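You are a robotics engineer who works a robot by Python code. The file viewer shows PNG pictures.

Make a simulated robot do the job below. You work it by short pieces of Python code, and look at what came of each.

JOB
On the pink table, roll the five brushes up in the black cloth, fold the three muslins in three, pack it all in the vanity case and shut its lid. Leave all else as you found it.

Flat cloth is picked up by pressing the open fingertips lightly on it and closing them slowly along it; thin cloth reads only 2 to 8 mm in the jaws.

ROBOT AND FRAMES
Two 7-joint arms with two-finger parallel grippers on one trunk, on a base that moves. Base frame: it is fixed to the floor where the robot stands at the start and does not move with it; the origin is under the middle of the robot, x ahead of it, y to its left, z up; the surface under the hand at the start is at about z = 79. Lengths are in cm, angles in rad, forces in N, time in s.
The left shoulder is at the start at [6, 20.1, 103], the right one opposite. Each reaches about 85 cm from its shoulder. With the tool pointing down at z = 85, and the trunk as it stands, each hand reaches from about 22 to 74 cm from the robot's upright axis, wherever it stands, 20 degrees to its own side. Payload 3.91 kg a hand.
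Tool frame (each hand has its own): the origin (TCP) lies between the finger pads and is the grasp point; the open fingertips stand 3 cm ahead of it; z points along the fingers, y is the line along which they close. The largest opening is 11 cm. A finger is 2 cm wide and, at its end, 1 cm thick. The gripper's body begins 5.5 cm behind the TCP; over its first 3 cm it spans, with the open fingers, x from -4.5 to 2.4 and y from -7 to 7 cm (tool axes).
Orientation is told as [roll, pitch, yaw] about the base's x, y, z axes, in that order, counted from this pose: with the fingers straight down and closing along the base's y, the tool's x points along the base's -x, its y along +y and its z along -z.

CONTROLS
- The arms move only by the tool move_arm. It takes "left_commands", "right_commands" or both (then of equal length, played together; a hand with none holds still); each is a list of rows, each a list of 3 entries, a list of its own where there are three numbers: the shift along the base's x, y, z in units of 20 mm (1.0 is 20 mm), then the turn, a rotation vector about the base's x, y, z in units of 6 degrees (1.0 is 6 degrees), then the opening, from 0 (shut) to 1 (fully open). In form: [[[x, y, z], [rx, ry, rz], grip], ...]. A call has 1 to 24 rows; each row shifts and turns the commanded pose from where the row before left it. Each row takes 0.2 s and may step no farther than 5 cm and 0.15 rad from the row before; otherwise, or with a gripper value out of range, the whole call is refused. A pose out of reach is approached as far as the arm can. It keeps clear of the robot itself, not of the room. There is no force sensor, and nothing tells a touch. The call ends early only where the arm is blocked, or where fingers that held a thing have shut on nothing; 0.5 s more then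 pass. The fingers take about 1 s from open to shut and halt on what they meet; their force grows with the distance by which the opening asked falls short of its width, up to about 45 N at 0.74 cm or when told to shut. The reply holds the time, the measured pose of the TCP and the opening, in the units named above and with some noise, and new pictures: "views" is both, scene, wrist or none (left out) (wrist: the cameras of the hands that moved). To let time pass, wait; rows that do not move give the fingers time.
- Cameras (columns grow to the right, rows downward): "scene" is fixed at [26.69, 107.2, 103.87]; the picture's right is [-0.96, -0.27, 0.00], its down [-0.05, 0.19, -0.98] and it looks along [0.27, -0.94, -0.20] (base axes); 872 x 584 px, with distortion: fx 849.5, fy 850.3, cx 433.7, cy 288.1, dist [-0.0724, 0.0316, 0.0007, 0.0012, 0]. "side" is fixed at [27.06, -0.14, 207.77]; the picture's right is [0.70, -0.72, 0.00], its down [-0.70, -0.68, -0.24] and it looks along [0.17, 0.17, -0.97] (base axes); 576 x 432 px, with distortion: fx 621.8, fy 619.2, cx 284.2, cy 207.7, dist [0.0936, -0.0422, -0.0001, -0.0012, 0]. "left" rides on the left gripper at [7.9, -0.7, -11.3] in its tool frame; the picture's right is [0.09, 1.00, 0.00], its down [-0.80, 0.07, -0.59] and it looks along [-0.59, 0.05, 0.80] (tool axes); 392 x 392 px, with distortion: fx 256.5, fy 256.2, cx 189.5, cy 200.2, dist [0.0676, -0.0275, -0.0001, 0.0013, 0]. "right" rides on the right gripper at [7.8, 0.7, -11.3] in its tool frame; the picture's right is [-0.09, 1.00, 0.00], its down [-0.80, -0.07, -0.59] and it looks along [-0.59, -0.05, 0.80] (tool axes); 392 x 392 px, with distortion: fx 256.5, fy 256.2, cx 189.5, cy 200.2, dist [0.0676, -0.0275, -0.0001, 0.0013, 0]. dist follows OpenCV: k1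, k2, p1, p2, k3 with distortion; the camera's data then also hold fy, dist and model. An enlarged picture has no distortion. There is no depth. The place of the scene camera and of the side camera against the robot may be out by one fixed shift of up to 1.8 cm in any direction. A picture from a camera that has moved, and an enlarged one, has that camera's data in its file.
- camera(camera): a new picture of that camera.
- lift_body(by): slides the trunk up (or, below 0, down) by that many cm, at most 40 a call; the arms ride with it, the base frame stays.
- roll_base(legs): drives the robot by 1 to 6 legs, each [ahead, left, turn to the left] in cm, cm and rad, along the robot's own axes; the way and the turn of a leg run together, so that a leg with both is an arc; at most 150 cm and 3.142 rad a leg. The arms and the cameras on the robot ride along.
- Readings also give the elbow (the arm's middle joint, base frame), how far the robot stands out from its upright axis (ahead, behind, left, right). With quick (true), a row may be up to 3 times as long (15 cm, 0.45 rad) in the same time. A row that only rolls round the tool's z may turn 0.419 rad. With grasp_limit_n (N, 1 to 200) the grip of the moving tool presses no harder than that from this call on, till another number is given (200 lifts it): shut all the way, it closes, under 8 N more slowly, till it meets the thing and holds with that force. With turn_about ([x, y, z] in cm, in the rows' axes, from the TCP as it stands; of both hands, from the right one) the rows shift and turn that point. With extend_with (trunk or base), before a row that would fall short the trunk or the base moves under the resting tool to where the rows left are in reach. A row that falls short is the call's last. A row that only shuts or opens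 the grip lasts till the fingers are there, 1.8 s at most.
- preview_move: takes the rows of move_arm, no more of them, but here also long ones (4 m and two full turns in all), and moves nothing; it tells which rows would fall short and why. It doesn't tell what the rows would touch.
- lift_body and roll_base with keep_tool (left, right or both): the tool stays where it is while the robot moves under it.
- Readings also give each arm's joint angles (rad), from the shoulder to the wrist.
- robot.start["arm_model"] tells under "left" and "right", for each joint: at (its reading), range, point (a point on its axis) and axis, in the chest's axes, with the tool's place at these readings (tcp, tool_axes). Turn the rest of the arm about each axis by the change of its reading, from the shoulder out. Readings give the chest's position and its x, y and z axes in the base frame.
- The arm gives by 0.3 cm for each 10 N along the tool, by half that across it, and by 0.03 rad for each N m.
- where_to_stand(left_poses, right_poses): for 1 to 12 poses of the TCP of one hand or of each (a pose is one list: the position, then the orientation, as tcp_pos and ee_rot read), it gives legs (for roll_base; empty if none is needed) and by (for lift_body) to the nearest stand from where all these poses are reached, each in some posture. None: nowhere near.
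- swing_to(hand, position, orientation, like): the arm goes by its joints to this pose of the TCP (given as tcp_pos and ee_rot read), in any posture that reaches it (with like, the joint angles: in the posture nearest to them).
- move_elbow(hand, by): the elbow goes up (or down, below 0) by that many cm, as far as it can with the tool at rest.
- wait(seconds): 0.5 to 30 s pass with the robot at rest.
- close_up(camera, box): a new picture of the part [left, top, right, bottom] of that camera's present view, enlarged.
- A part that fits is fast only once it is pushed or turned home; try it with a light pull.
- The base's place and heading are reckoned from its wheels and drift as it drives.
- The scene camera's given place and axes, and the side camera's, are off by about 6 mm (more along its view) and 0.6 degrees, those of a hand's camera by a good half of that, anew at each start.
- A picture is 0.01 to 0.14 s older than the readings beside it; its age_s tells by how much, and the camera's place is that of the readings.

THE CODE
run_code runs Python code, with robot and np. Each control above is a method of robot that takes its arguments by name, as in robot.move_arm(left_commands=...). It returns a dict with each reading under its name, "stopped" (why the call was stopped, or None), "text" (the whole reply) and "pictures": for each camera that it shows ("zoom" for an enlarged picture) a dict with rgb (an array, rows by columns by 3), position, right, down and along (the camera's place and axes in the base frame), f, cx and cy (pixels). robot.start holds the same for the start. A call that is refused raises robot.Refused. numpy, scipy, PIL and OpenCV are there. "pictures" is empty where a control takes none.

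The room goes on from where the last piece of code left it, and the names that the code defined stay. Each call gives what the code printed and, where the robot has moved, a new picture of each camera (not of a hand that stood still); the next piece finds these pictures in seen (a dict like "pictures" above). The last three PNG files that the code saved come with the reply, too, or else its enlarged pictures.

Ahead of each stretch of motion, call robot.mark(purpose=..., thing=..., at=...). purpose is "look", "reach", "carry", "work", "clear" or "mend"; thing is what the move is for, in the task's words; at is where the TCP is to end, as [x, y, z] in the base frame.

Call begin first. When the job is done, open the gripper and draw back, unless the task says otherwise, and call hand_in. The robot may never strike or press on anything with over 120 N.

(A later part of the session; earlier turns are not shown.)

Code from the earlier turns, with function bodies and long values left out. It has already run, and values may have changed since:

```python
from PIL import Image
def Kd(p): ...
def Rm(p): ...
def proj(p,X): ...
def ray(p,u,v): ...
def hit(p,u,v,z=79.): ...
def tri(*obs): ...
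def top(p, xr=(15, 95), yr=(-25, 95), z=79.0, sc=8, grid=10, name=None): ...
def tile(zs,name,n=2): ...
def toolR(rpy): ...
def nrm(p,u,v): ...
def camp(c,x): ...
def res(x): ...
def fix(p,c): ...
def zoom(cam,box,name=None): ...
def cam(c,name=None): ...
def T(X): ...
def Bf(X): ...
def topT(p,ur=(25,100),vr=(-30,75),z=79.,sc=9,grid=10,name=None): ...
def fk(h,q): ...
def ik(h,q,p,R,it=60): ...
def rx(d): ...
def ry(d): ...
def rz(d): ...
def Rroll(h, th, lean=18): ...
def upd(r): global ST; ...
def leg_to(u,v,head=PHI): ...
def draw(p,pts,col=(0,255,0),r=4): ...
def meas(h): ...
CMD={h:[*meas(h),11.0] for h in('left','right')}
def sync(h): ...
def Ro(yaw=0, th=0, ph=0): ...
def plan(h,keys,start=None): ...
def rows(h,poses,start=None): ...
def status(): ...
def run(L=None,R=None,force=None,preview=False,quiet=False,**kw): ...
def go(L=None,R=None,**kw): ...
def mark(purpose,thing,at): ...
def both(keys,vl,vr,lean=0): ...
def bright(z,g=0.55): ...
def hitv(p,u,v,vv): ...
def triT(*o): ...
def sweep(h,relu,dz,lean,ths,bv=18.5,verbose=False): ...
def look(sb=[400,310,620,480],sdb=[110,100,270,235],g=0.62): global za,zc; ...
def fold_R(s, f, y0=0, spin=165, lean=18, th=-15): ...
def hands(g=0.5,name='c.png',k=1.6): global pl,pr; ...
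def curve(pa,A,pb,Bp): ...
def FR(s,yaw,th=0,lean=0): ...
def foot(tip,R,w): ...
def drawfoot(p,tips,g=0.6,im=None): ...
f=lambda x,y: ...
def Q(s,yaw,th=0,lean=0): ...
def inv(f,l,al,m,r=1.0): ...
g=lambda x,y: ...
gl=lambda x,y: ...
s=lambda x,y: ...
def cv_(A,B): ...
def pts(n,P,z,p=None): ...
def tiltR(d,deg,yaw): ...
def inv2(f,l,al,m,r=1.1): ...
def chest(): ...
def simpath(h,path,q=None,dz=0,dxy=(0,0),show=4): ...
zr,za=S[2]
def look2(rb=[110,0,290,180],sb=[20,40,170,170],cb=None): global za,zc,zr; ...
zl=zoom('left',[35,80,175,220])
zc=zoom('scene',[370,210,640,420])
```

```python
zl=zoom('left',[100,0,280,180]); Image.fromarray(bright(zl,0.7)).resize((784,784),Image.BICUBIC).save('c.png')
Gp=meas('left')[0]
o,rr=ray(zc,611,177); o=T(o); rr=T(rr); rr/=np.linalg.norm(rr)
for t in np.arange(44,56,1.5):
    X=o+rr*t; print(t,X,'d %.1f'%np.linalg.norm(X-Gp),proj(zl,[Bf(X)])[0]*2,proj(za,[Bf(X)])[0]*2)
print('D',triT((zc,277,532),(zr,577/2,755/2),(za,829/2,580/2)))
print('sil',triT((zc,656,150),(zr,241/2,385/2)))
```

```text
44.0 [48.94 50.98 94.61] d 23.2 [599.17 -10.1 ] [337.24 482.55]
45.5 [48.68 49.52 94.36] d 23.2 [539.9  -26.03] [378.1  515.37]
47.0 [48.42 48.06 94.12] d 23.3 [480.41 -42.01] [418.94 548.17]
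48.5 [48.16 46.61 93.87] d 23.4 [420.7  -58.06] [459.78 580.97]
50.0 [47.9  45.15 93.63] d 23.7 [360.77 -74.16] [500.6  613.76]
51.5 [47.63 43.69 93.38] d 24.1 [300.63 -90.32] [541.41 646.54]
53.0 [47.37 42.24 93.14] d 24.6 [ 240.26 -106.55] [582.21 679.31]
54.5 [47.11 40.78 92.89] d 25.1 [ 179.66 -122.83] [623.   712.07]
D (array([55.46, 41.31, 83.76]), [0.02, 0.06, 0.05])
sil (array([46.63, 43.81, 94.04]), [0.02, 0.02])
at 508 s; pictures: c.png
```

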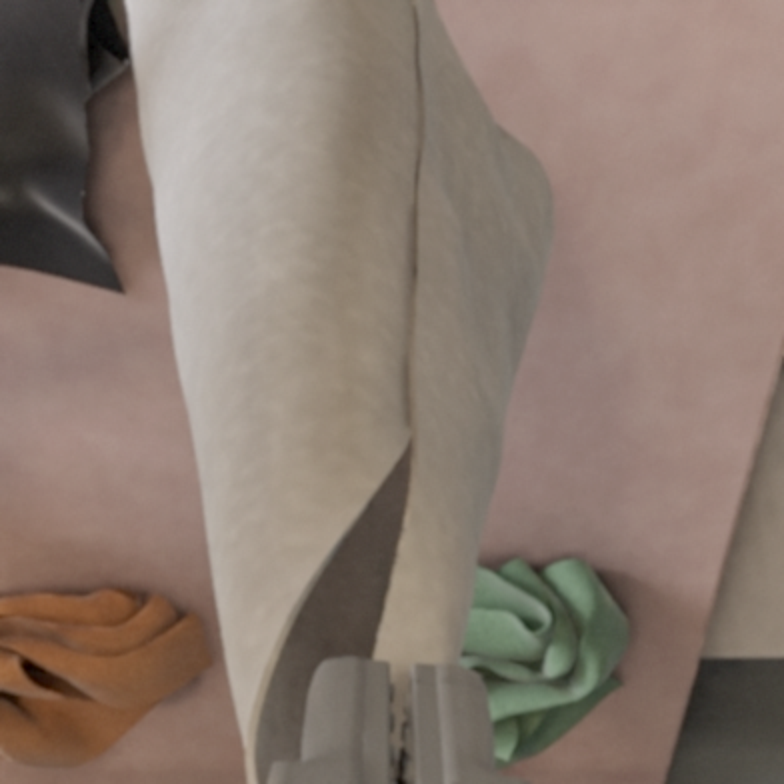

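```python
def Hz(az,pitch):  # tool pointing at azimuth az, pitched down by pitch, camera on top
    return rz(az-90)@Q(-1,-90,0,90-pitch)
Rl=tiltR([-np.cos(np.radians(30)),-np.sin(np.radians(30))],40,30)
KL=[(10,[58,45,117],Rl,0)]; KR=[(10,[47,33,94],Hz(55,10),2.5)]
print(simpath('left',plan('left',KL),show=10)[1],simpath('right',plan('right',KR),show=10)[1])
go(KL,KR)
upd(robot.wait(seconds=1.0))
```

```text
9 [ 58.  45. 117.] q [ 0.39 -0.09  0.69  1.74 -0.83  1.13  0.98] e 0.000 elb [ 15.  47. 135.] wr [ 45.  37. 135.]
9 [47. 33. 94.] q [-0.85  0.91 -0.19  2.38  2.86  1.28 -0.1 ] e 0.061 elb [ 35.   8. 129.] wr [35. 13. 98.]
0.6012548405363822 0.0
left tip [ 57.81  45.01 117.  ] err [-0.19  0.01 -0.  ] rot err 0.4 w 0.15 q [ 0.3  -0.04  0.67  1.74 -0.9   1.16  1.05] elb [ 16.  49. 135.]
right tip [46.95 32.96 94.08] err [-0.05 -0.04  0.08] rot err 2.2 w 2.57 q [-0.66  0.91 -0.02  2.38  2.85  1.25 -0.24] elb [ 38.   6. 128.]
at 512 s; pictures: scene, right, left, side
```

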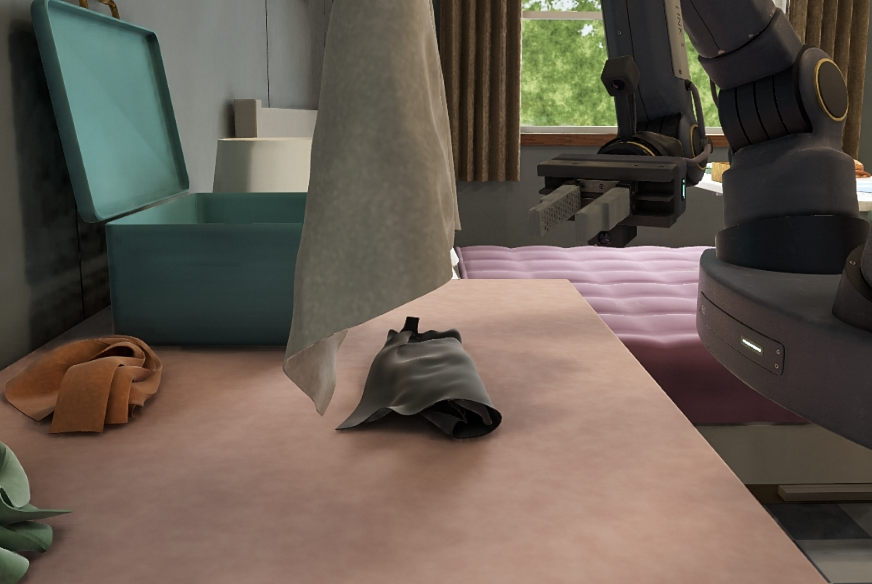

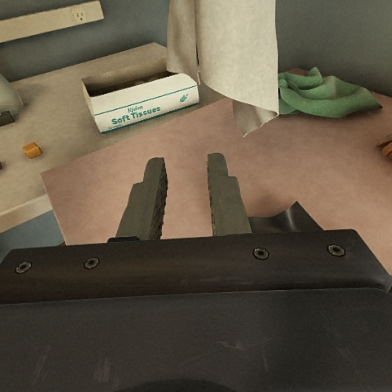

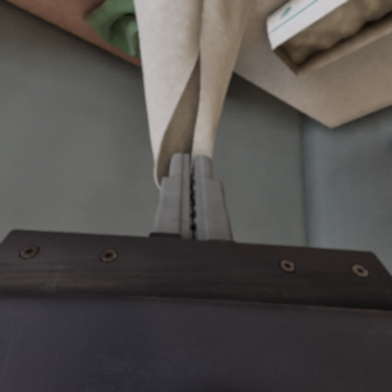

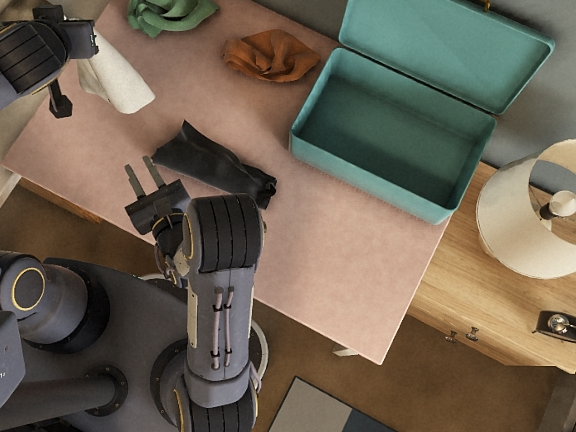

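```python
look2(sb=[40,20,190,150],cb=[290,170,580,420])
pl=cam('left')
```

```text
at 514 s; pictures: c.png, a.png, b.png
```

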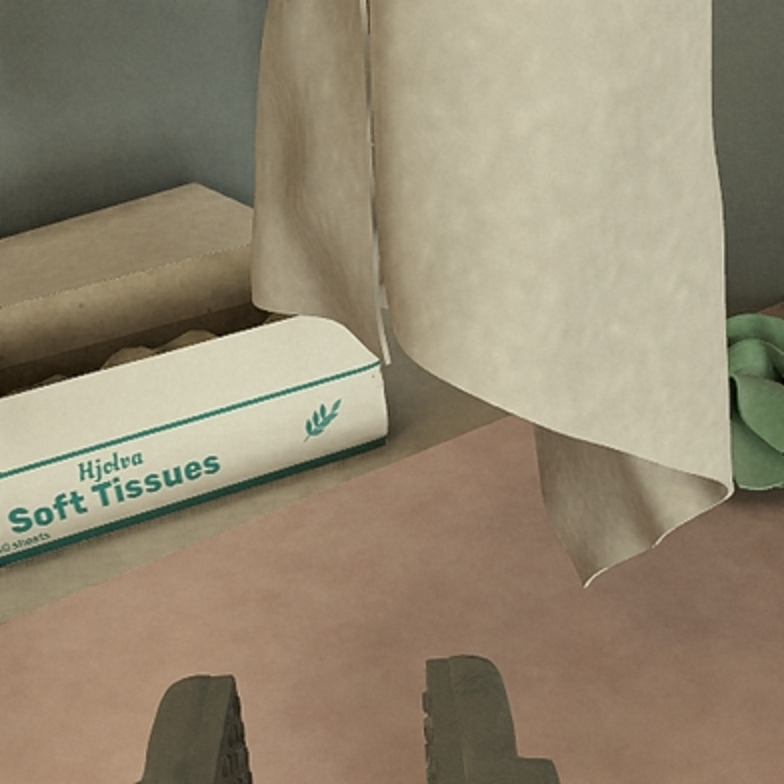

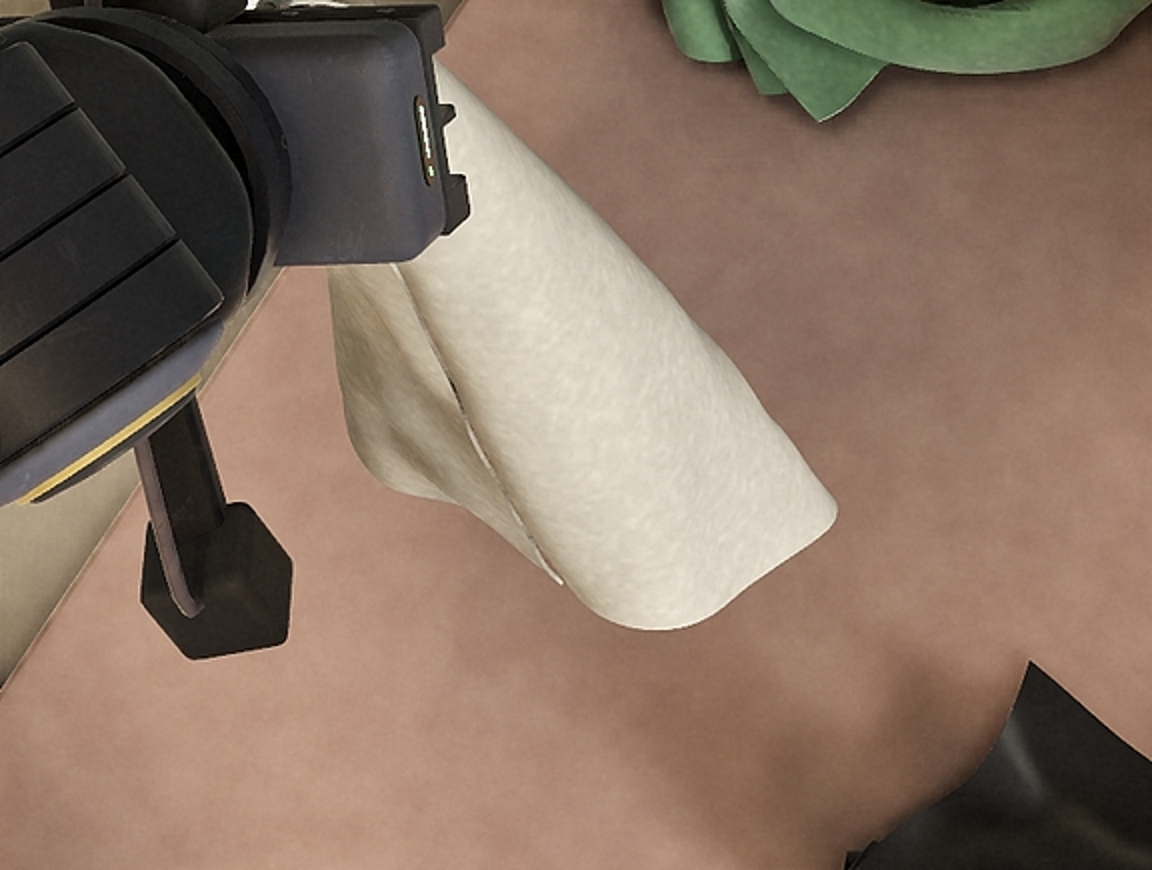

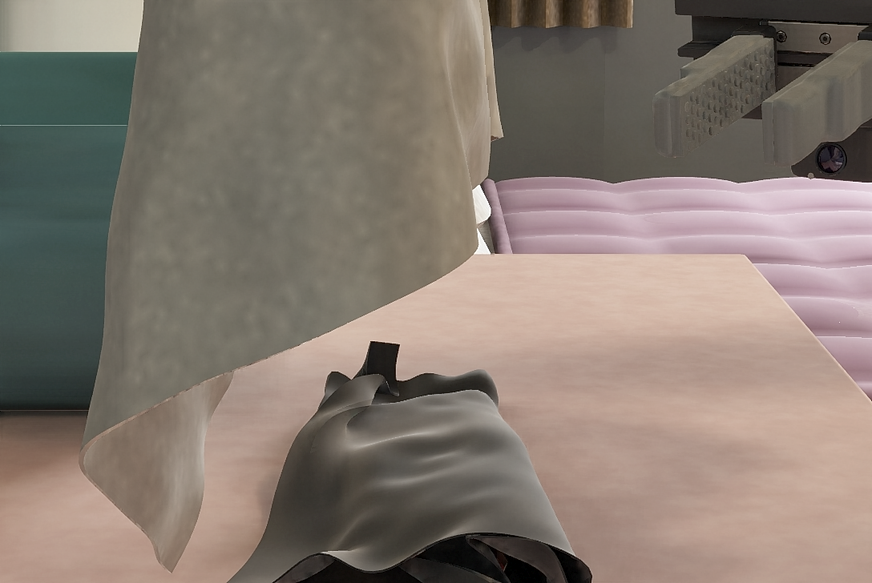

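```python
print('A',triT((zr,388/2,364/2),(za,563/2,583/2)), triT((zr,388/2,364/2),(zc,503,138)))
Eza=np.array([(563,583),(535,545),(500,485),(465,420),(440,355),(395,265)])/2
print('edge up');
for X,e in curve(zr,np.array([(384,330),(379,280),(373,200),(368,100),(364,10)])/2,za,Eza): print(X,round(e,2))
print('edge bottom A->D')
for X,e in curve(zr,np.array([(365,348),(345,328),(325,317),(290,313),(255,303)])/2,zc,[(503,138),(490,140),(488,170),(475,190),(472,215),(477,250),(440,280),(380,310)]): print(X,round(e,2))
for X,e in curve(zr,np.array([(365,348),(345,328),(325,317),(290,313),(255,303)])/2,za,np.array([(563,583),(520,550),(470,510),(430,498),(390,487),(360,455)])/2): print(X,round(e,2))
print('inner bottom edge')
for X,e in curve(zr,np.array([(396,345),(410,366),(450,388),(520,416),(600,446),(700,475)])/2,za,np.array([(545,555),(575,595),(610,622),(660,630),(700,620),(750,580),(800,550),(835,520)])/2): print(X,round(e,2))
zr2=zoom('right',[170,45,230,105]); Image.fromarray(bright(zr2,0.85)).resize((784,784),Image.BICUBIC).save('c.png')
za2=zoom('side',[105,85,150,120]); Image.fromarray(bright(za2,1.2)).save('a.png')
zc2=zoom('scene',[420,180,500,280]); Image.fromarray(bright(zc2,0.8)).save('b.png')
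```

```text
A (array([54.72, 42.77, 93.95]), [0.05, 0.05]) (array([54.  , 41.49, 94.77]), [0.25, 0.25])
edge up
[55.1  43.49 94.37] 0.0
[55.24 43.78 95.31] 0.0
[55.84 44.72 96.57] 0.0
[56.42 45.52 98.2 ] 0.01
[55.76 44.42 99.97] 0.04
edge bottom A->D
[55.03 44.22 93.78] 0.0
[55.04 45.03 94.  ] 0.0
[55.09 45.97 93.98] 0.0
[55.14 47.74 93.58] 0.0
[55.1  49.43 93.41] 0.02
[55.07 44.28 93.75] 0.0
[55.29 45.44 93.81] 0.0
[55.49 46.63 93.69] 0.0
[55.31 48.04 93.45] 0.0
[55.67 50.55 92.94] 0.0
inner bottom edge
[54.69 42.47 94.45] 0.0
[54.4  41.55 94.37] 0.0
[54.43 40.23 94.32] 0.01
[55.3  39.04 93.85] 0.0
[57.27 38.7  92.64] 0.0
[60.03 38.21 91.15] 0.0
at 514 s; pictures: c.png, a.png, b.png
```

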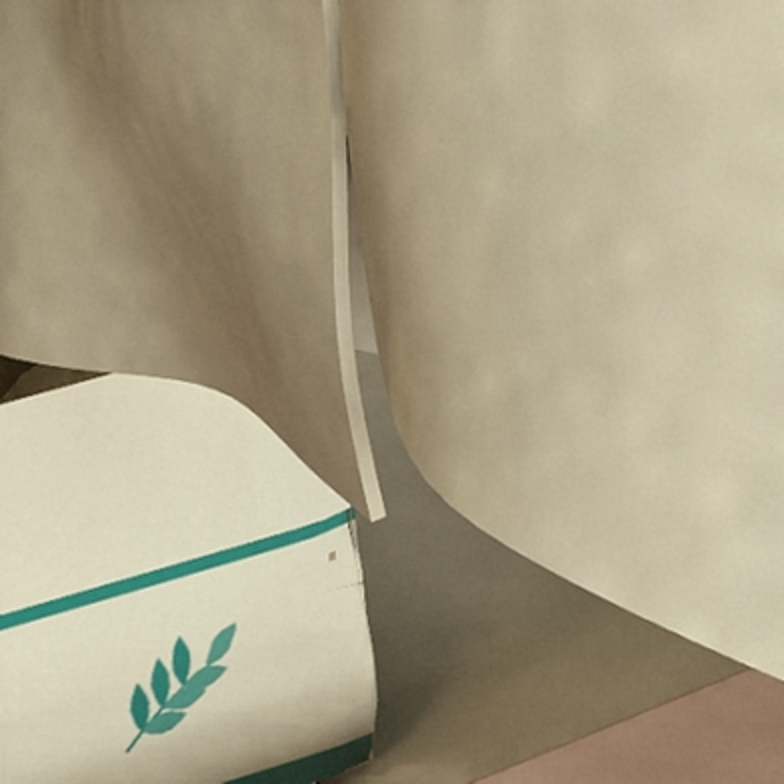

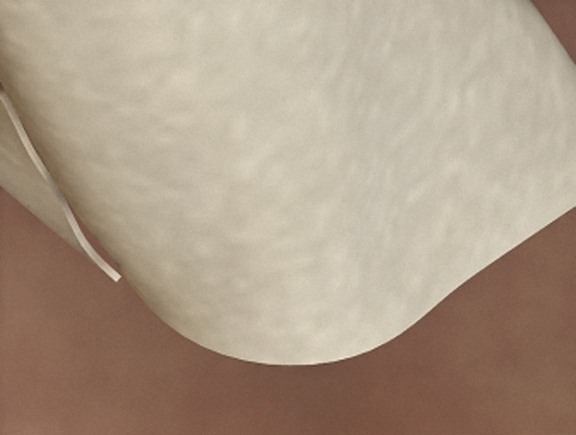

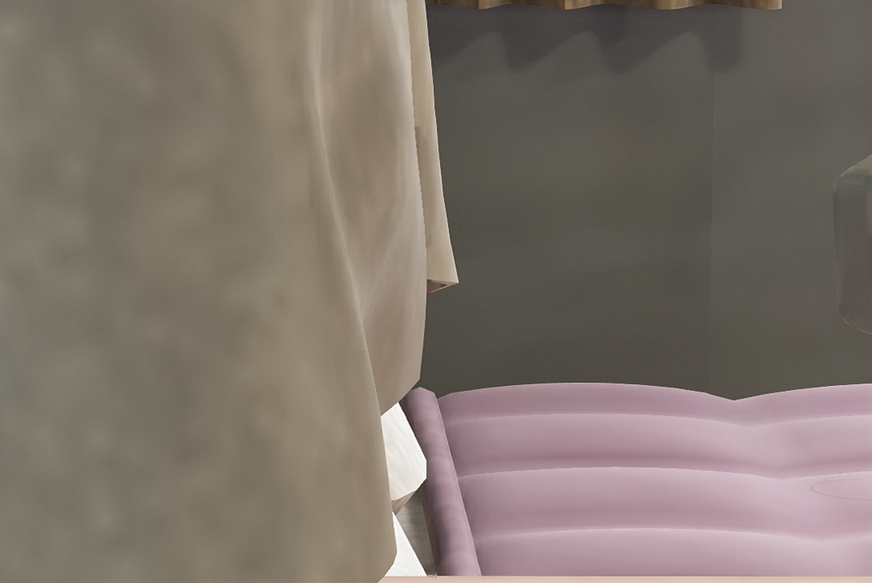

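```python
print('A',triT((zr2,379/2,519/2),(za2,119,279),(zc2,420,385)))
print('A rs',triT((zr2,379/2,519/2),(za2,119,279)))
print('edge up')
for X,e in curve(zr2,np.array([(362,460),(348,380),(341,280),(340,180),(333,50)])/2,zc2,[(420,385),(424,330),(426,280),(422,210),(415,130),(408,0)]): print(X,round(e,2))
print('nose')
for X,e in curve(zc2,[(457,283),(440,288),(428,292)],zr2,np.array([(380,380),(400,440),(430,485),(500,540),(600,598),(780,680)])/2): print(X,round(e,2))
print(meas('right'))
```

```text
A (array([54.65, 42.69, 94.04]), [0.04, 0.06, 0.04])
A rs (array([54.7 , 42.75, 93.96]), [0.03, 0.03])
edge up
[54.6  42.84 94.39] 0.0
[54.58 42.92 94.94] 0.0
[54.6  42.95 95.61] 0.0
[54.65 42.96 96.24] 0.0
[54.72 43.05 97.02] 0.0
nose
[54.2  41.78 95.01] 0.0
[54.39 42.14 95.01] 0.0
[54.53 42.39 95.  ] 0.0
(array([46.97, 32.97, 94.09]), array([[ 0.1 ,  0.84,  0.53],
       [ 0.15, -0.54,  0.83],
       [ 0.98, -0.  , -0.18]]))
at 514 s; pictures: none, as the robot has not moved
```

```python
tip=np.array([55.2,44.1,93.85]); az=63; d=np.array([np.cos(np.radians(az)),np.sin(np.radians(az)),0])
K=[(6,tip-4*d+[0,0,-0.3],Hz(az,3),1.7),(4,tip,None,1.6)]
print(simpath('right',plan('right',K),show=2)[1])
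r=go(None,K,preview=True)
```

```text
0 [48. 34. 94.] q [-0.66  0.93  0.01  2.34  2.86  1.25 -0.26] e 0.036 elb [ 39.   5. 127.] wr [36. 14. 97.]
1 [49. 35. 94.] q [-0.58  0.96  0.1   2.28  2.86  1.22 -0.33] e 0.010 elb [ 41.   4. 126.] wr [37. 15. 97.]
3 [51. 38. 94.] q [-0.7   1.02 -0.04  2.14  2.79  1.2  -0.16] e 0.000 elb [ 40.   8. 125.] wr [40. 18. 96.]
5 [53. 41. 94.] q [-0.72  1.08 -0.09  2.01  2.71  1.19 -0.08] e 0.000 elb [ 40.  10. 124.] wr [43. 20. 95.]
7 [55. 43. 94.] q [-0.73  1.11 -0.07  1.93  2.73  1.13 -0.07] e 0.001 elb [ 40.  10. 124.] wr [44. 22. 95.]
9 [55. 44. 94.] q [-0.74  1.12 -0.06  1.87  2.74  1.09 -0.06] e 0.000 elb [ 40.  11. 123.] wr [45. 23. 95.]
0.0
right rows 10 max step 1.98 0.031
every row is in reach
at 514 s; pictures: scene, side
```

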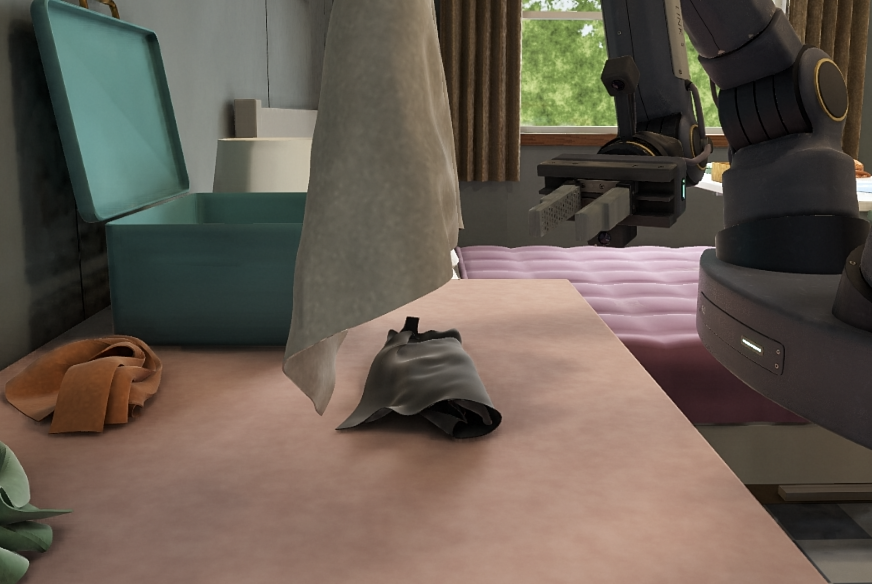

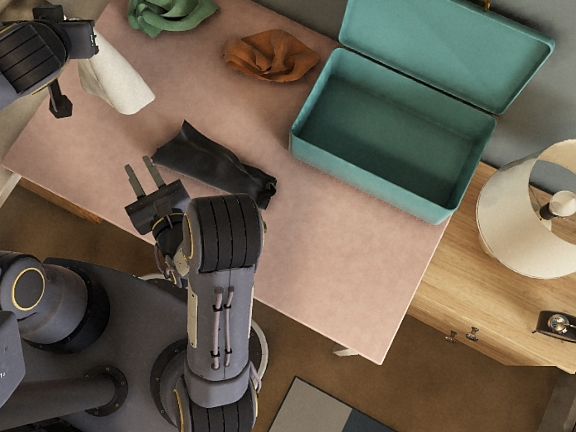

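```python
mark('reach','white muslin',tip)
go(None,[(6,tip-4*d+[0,0,-0.3],Hz(az,3),2.0),(4,tip+[-0.1,0,0],None,1.9)])
zr2=zoom('right',[140,100,250,210]); Image.fromarray(bright(zr2,0.85)).resize((784,784),Image.BICUBIC).save('c.png')
zc2=zoom('scene',[420,180,520,300]); Image.fromarray(bright(zc2,0.8)).save('b.png')
za2=zoom('side',[100,80,160,130]); Image.fromarray(bright(za2,1.0)).save('a.png')
```

```text
left tip [ 57.86  44.99 116.97] err [-0.14 -0.01 -0.03] rot err 0.3 w 0.15 q [ 0.3  -0.04  0.67  1.74 -0.9   1.16  1.05] elb [ 16.  49. 135.]
right tip [55.13 44.11 93.9 ] err [0.03 0.01 0.05] rot err 2.0 w 1.97 q [-0.62  1.12  0.02  1.87  2.63  1.06 -0.09] elb [ 41.   9. 123.]
at 517 s; pictures: scene, right, side, c.png, b.png, a.png
```

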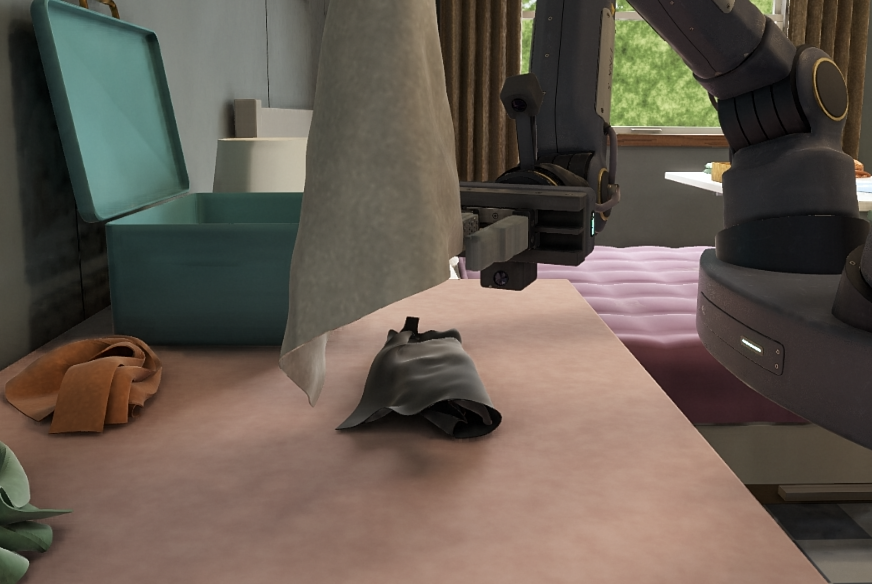

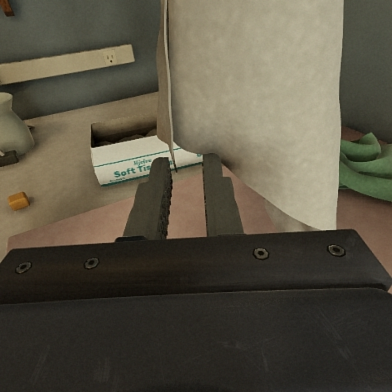

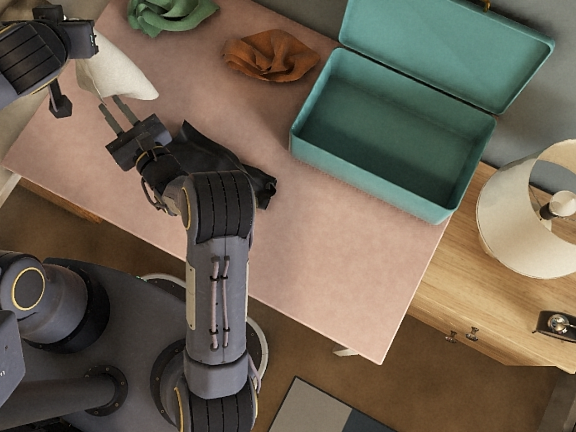

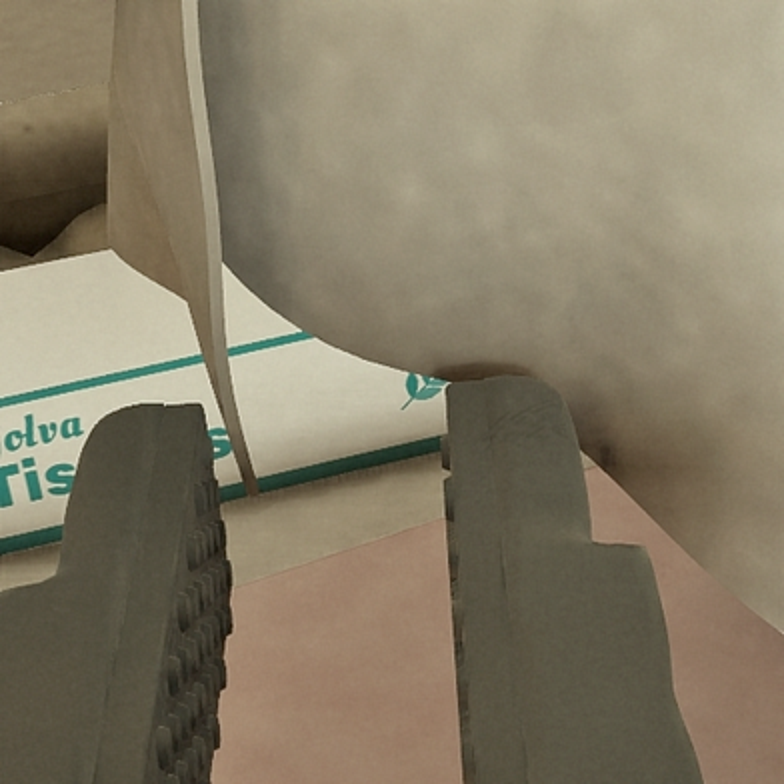

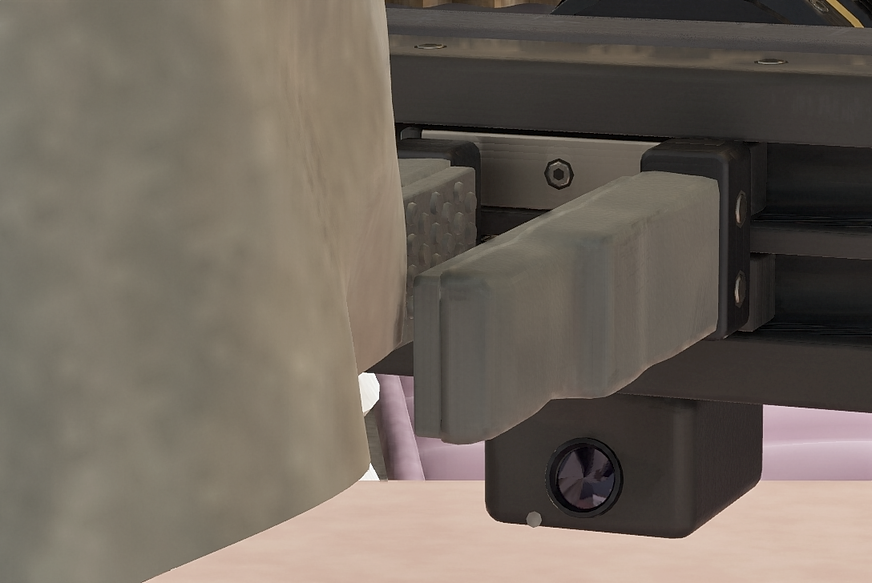

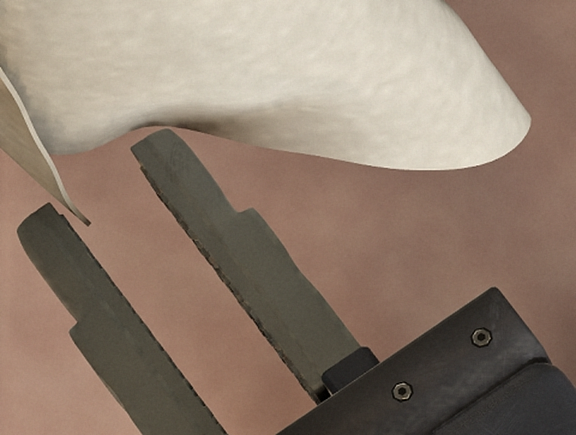

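```python
def intool(h,X):
    p,R=meas(h); return R.T@(np.array(X)-p)
X,e=triT((zr2,254/2,494/2),(za2,89,224)); print(X,e,intool('right',X))
for X,e in curve(zr2,np.array([(230,400),(217,280),(205,150)])/2,za2,[(89,224),(72,205),(58,178),(35,140),(5,75)]): print(X,round(e,2),intool('right',X))
print('inner hem')
for X,e in curve(zr2,np.array([(240,280),(310,335),(400,372),(445,380)])/2,za2,[(45,153),(75,152),(105,143),(130,130),(160,124),(200,132)]): print(X,round(e,2),intool('right',X))
```

```text
[54.27 44.   94.2 ] [0.1, 0.1] [ 0.27 -0.73 -0.48]
[53.95 43.37 95.53] 0.09 [ 1.56 -0.74 -1.26]
[53.69 42.72 96.88] 0.02 [ 2.88 -0.7  -2.03]
[53.84 43.09 97.67] 0.0 [ 3.69 -0.71 -1.68]
inner hem
[54.86 45.11 95.59] 0.17 [ 1.74 -0.66  0.69]
[55.33 45.27 94.79] 0.0 [ 0.96 -0.3   1.09]
[55.95 44.74 94.47] 0.0 [0.62 0.49 0.88]
[56.3  44.52 94.38] 0.0 [0.53 0.89 0.83]
at 517 s; pictures: none, as the robot has not moved
```

```python
p,R=CMD['right'][:2]
t2=p+R@np.array([0.3,-0.55,0.95])
go(None,[(3,t2,None,0.9),(2,None,None,0)])
zr2=zoom('right',[140,100,250,210]); Image.fromarray(bright(zr2,0.85)).resize((784,784),Image.BICUBIC).save('c.png')
za2=zoom('side',[90,75,150,125]); Image.fromarray(bright(za2,1.0)).save('a.png')
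```

```text
left tip [ 57.85  44.98 116.98] err [-0.15 -0.02 -0.02] rot err 0.3 w 0.15 q [ 0.3  -0.04  0.67  1.74 -0.9   1.16  1.05] elb [ 16.  49. 135.]
right tip [55.07 45.25 94.21] err [0.02 0.04 0.11] rot err 2.0 w 0.12 q [-0.64  1.13  0.03  1.84  2.65  1.03 -0.09] elb [ 41.  10. 123.]
at 520 s; pictures: scene, right, side, c.png, a.png
```

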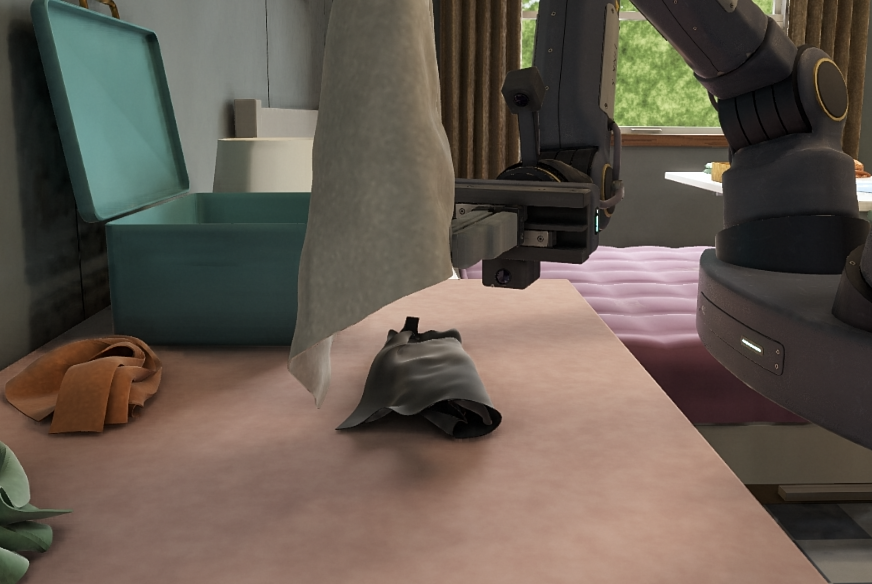

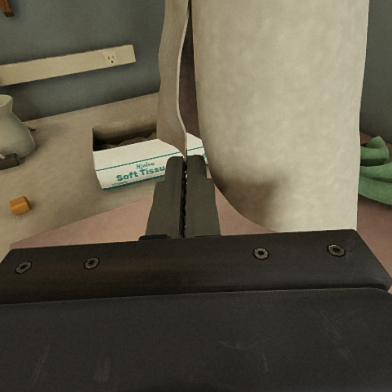

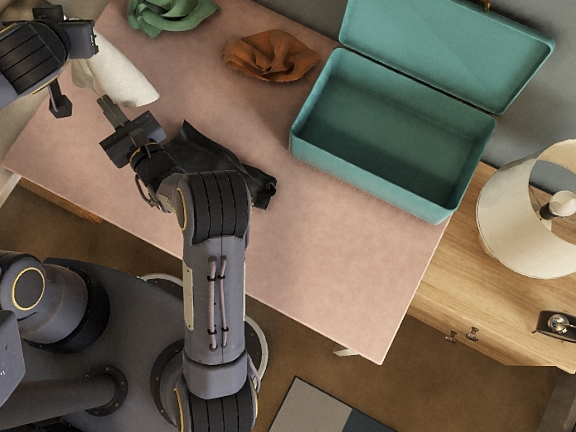

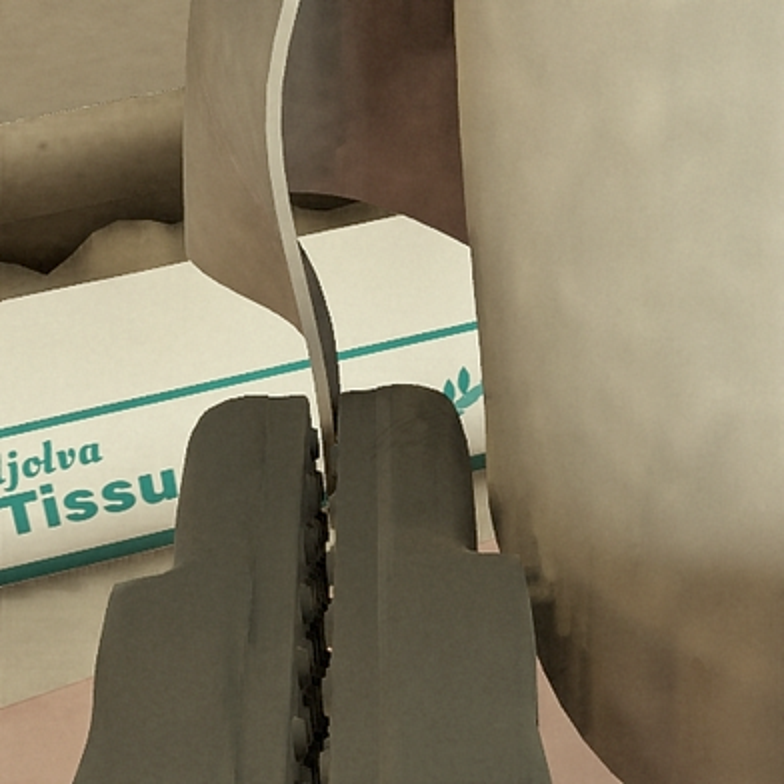

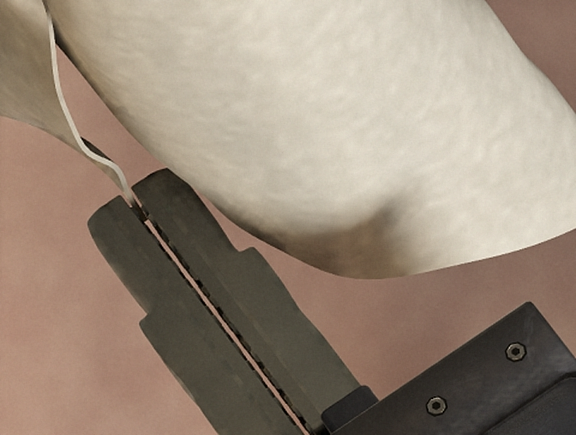

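```python
def HL(th=0,lean=45): return Q(1,-90,th,lean)
def HR(th=0,lean=45): return Q(-1,-90,th,lean)
vc=-7.5
KL=[(5,[56,45,117],Q(1,-50,-25,5),0),(7,[50,36,115],Q(1,-80,-12,30),0),(6,[45,21,112],HL(-5,40),0),(7,[43,vc+11.3,108],HL(0,40),0)]
KR=[(5,[52,35,98],Hz(75,10),0),(7,[48,16,107],HR(-3,60),0),(6,[45,-1,112],HR(-5,45),0),(7,[43,vc-11.3,108],HR(0,40),0)]
PL,PR=plan('left',KL),plan('right',KR)
print([round(np.linalg.norm(a[0]-b[0]),1) for a,b in zip(PL,PR)])
print(simpath('left',PL,show=6)[1],simpath('right',PR,show=6)[1])
r=go(KL,KR,preview=True)
```

```text
[np.float64(22.6), np.float64(22.2), np.float64(21.8), np.float64(21.7), np.float64(21.8), np.float64(21.9), np.float64(21.8), np.float64(21.6), np.float64(21.4), np.float64(21.3), np.float64(21.3), np.float64(21.6), np.float64(21.9), np.float64(22.0), np.float64(21.9), np.float64(21.9), np.float64(21.9), np.float64(22.0), np.float64(22.2), np.float64(22.3), np.float64(22.4), np.float64(22.5), np.float64(22.5), np.float64(22.6), np.float64(22.6)]
5 [ 55.  45. 117.] q [ 0.42 -0.08  0.43  1.53 -0.15  1.29  0.89] e 0.000 elb [ 15.  47. 135.] wr [ 47.  48. 138.]
11 [ 50.  36. 115.] q [ 0.44 -0.11  0.41  1.67  0.24  1.4   1.26] e 0.000 elb [ 15.  47. 135.] wr [ 46.  48. 135.]
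17 [ 45.  21. 112.] q [ 0.31 -0.1   0.63  1.92  0.41  1.14  1.7 ] e 0.000 elb [ 15.  47. 135.] wr [ 43.  36. 130.]
23 [ 43.   5. 108.] q [-0.08  0.31  0.81  1.88 -0.01  0.75  2.4 ] e 0.000 elb [ 28.  47. 133.] wr [ 43.  20. 126.]
24 [ 43.   4. 108.] q [-0.14  0.35  0.79  1.87 -0.04  0.74  2.45] e 0.000 elb [ 30.  46. 133.] wr [ 43.  19. 126.]
5 [51. 33. 99.] q [-0.45  0.67 -0.02  2.12  2.04  0.82  0.26] e 0.000 elb [ 37.  -4. 130.] wr [ 46.  10. 104.]
11 [ 48.  16. 107.] q [-0.36  0.14 -0.22  2.04  0.86  1.02  1.18] e 0.000 elb [ 22. -13. 134.] wr [ 47.  -4. 119.]
17 [ 45.  -1. 112.] q [-0.25 -0.15 -0.35  1.83  0.39  1.44  1.36] e 0.000 elb [ 13. -16. 134.] wr [ 44. -18. 129.]
23 [ 43. -17. 108.] q [-0.02  0.03 -0.68  1.58  0.3   1.74  0.91] e 0.000 elb [ 19. -15. 134.] wr [ 43. -33. 126.]
24 [ 43. -19. 108.] q [ 0.01  0.06 -0.7   1.55  0.3   1.76  0.87] e 0.000 elb [ 20. -15. 134.] wr [ 43. -34. 126.]
0.5487186734656158 0.19275035804338403
left rows 25 max step 3.03 0.125
right rows 25 max step 3.23 0.062
every row is in reach
at 520 s; pictures: scene, side
```

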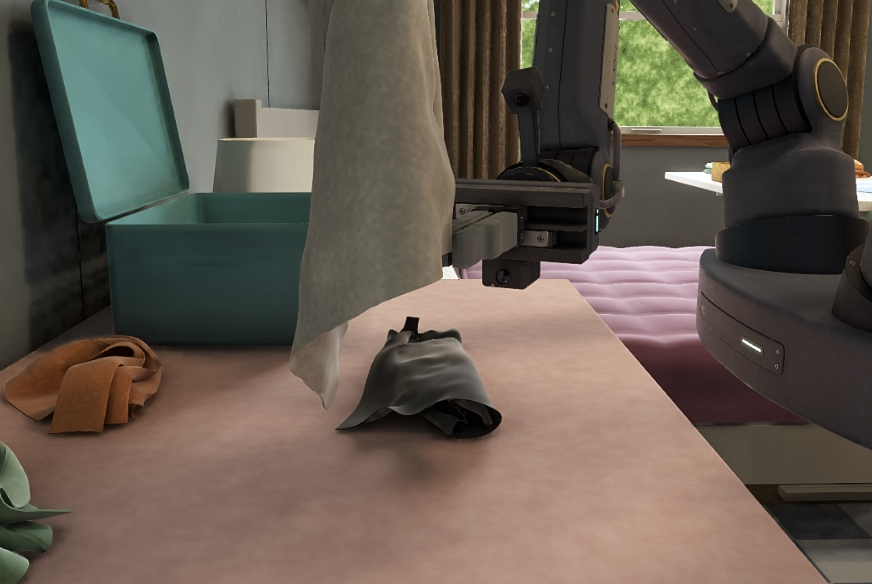

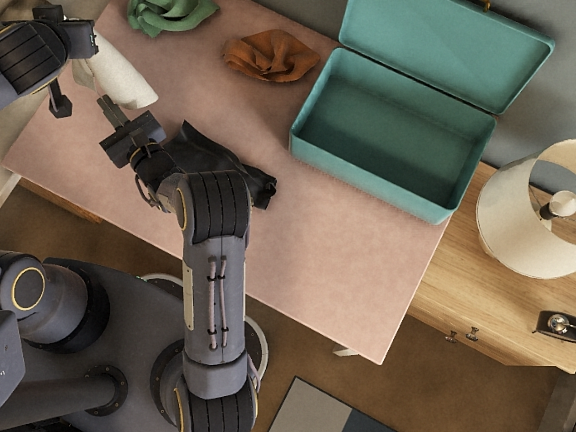

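```python
KL=[(5,[55,45,120],Q(1,-50,-25,10),0),(7,[49,36,118],Q(1,-80,-12,40),0),(6,[45,21,113],HL(-5,58),0),(6,[43,vc+11.3,108],HL(0,62),0)]
KR=[(5,[51,35,101],Hz(75,12),0),(7,[47,16,110],HR(-5,52),0),(6,[45,-1,113],HR(-5,30),0),(6,[43,vc-11.3,108],HR(0,18),0)]
PL,PR=plan('left',KL),plan('right',KR)
print(max(np.linalg.norm(a[0]-b[0]) for a,b in zip(PL,PR)))
print(simpath('left',PL,show=24)[1],simpath('right',PR,show=24)[1])
mark('carry','white muslin',[43,vc+11.3,108])
go(KL,KR)
```

```text
22.70408721130841
23 [ 43.   4. 108.] q [0.03 0.31 0.73 2.1  0.87 0.49 1.48] e 0.000 elb [ 28.  48. 133.] wr [ 43.  25. 119.]
23 [ 43. -19. 108.] q [-0.13 -0.11 -0.49  1.65 -0.09  1.57  1.2 ] e 0.000 elb [ 14. -15. 134.] wr [ 43. -26. 130.]
0.483654112365852 0.1858330335019951
left tip [ 42.86   3.82 108.05] err [-0.14  0.02  0.05] rot err 0.3 w 0.15 q [0.04 0.38 0.76 2.07 0.79 0.44 1.54] elb [ 29.  49. 132.]
right tip [ 43.03 -18.88 108.09] err [ 0.03 -0.08  0.09] rot err 2.1 w 0.12 q [-0.11 -0.03 -0.53  1.6  -0.07  1.59  1.13] elb [ 15. -14. 135.]
at 526 s; pictures: scene, right, left, side
```

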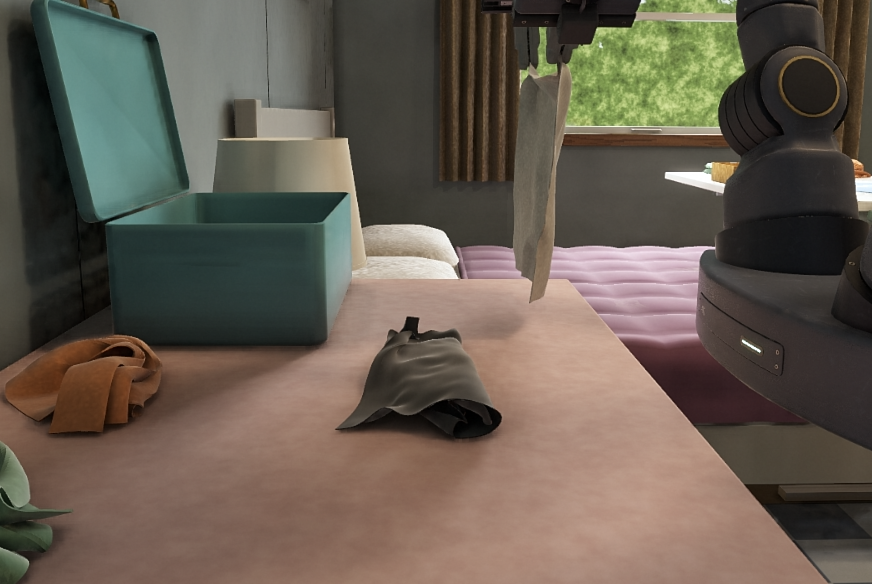

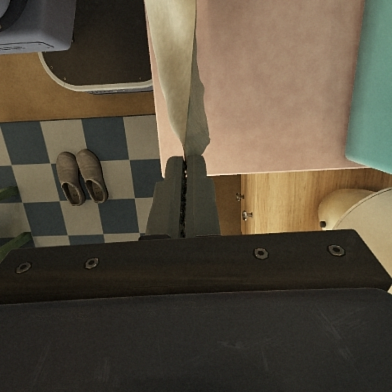

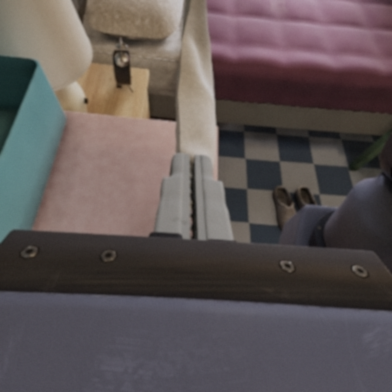

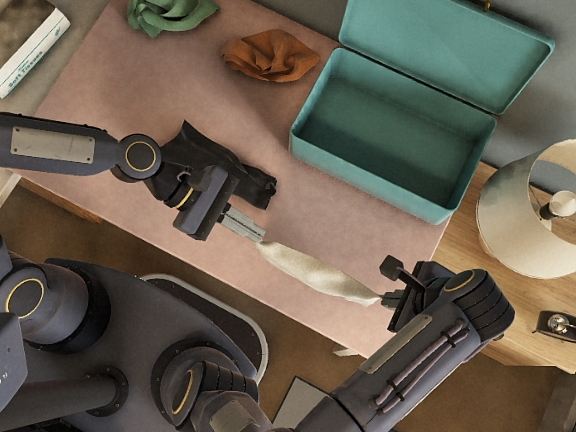

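```python
def lookS(cb=[440,60,760,360],sb=[200,190,380,370]):
    global za,zc
    za=zoom('side',sb); Image.fromarray(bright(za,0.9)).resize((1152,870),Image.BICUBIC).save('a.png')
    zc=zoom('scene',cb); Image.fromarray(bright(zc,0.8)).save('b.png')
lookS(); hands(0.8)
```

```text
at 527 s; pictures: a.png, b.png, c.png
```

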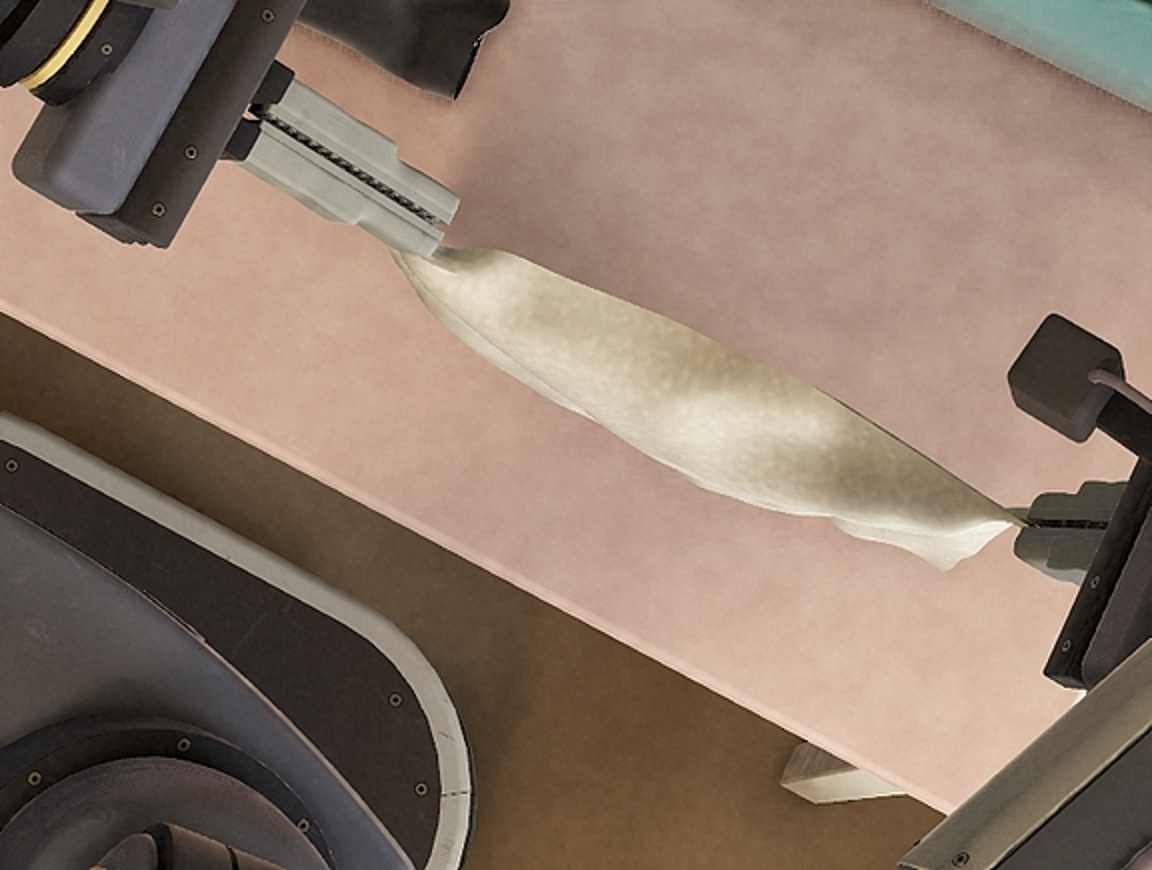

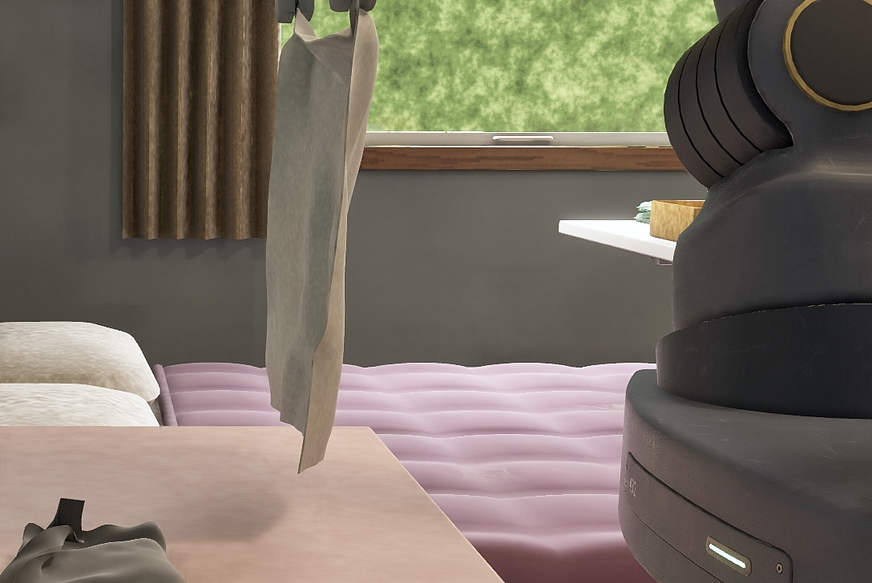

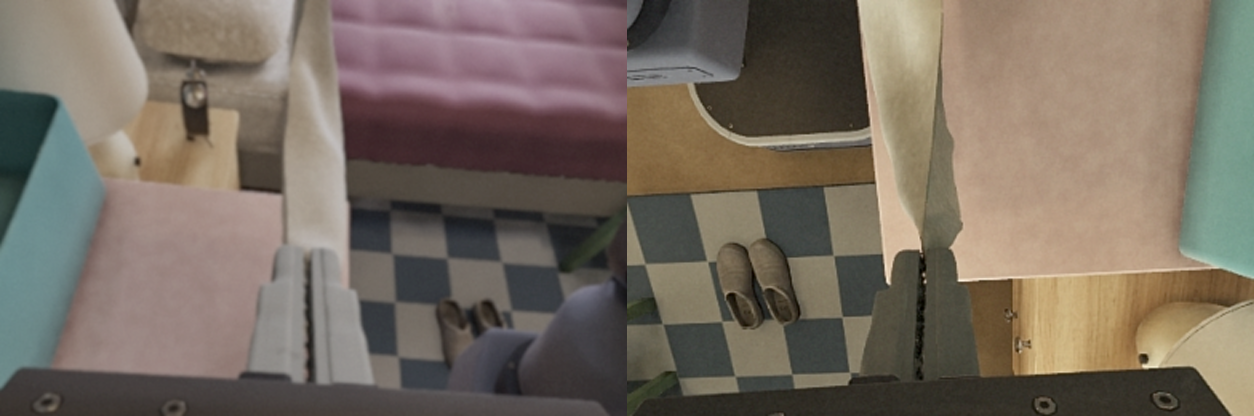

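```python
print('C',hitv(zc,299,473,4.3),'D',hitv(zc,272,405,-19.3), 'mid',hitv(zc,322,458,-2))
print('D tri',triT((zc,272,405),(za,948/2,572/2)))
sync('right')
```

```text
C [45.13  4.3  82.  ] D [ 44.12 -19.3   81.67] mid [42.96 -2.   81.52]
D tri (array([ 44.3 , -18.37,  81.85]), [0.08, 0.08])
at 527 s; pictures: none, as the robot has not moved
```

```python
def two(keys,sep=24.0,vc=-7.5,ll=62,lr=18):
    KL=[];KR=[]
    for k in keys:
        n,u,z,th=k[:4]; o=k[4] if len(k)>4 else {}
        s_=o.get('sep',sep); g_=o.get('g',0)
        KL.append((n,[u,vc+s_/2,z],HL(th,o.get('ll',ll)),g_)); KR.append((n,[u,vc-s_/2,z],HR(th,o.get('lr',lr)),g_))
    return KL,KR
mark('work','white muslin',[47,vc+12,97])
go(*two([(4,39.5,105.8,0),(3,42.5,104,0),(5,47,97,0)]))
```

```text
left tip [46.87  4.46 96.97] err [-0.13 -0.04 -0.03] rot err 0.2 w 0.15 q [0.19 0.76 0.77 2.08 0.82 0.24 1.15] elb [ 40.  51. 125.]
right tip [ 46.91 -19.48  96.98] err [-0.09  0.02 -0.02] rot err 0.3 w 0.12 q [-0.05  0.2  -0.66  1.73  0.1   1.24  0.93] elb [ 23. -13. 134.]
at 530 s; pictures: scene, right, left, side
```

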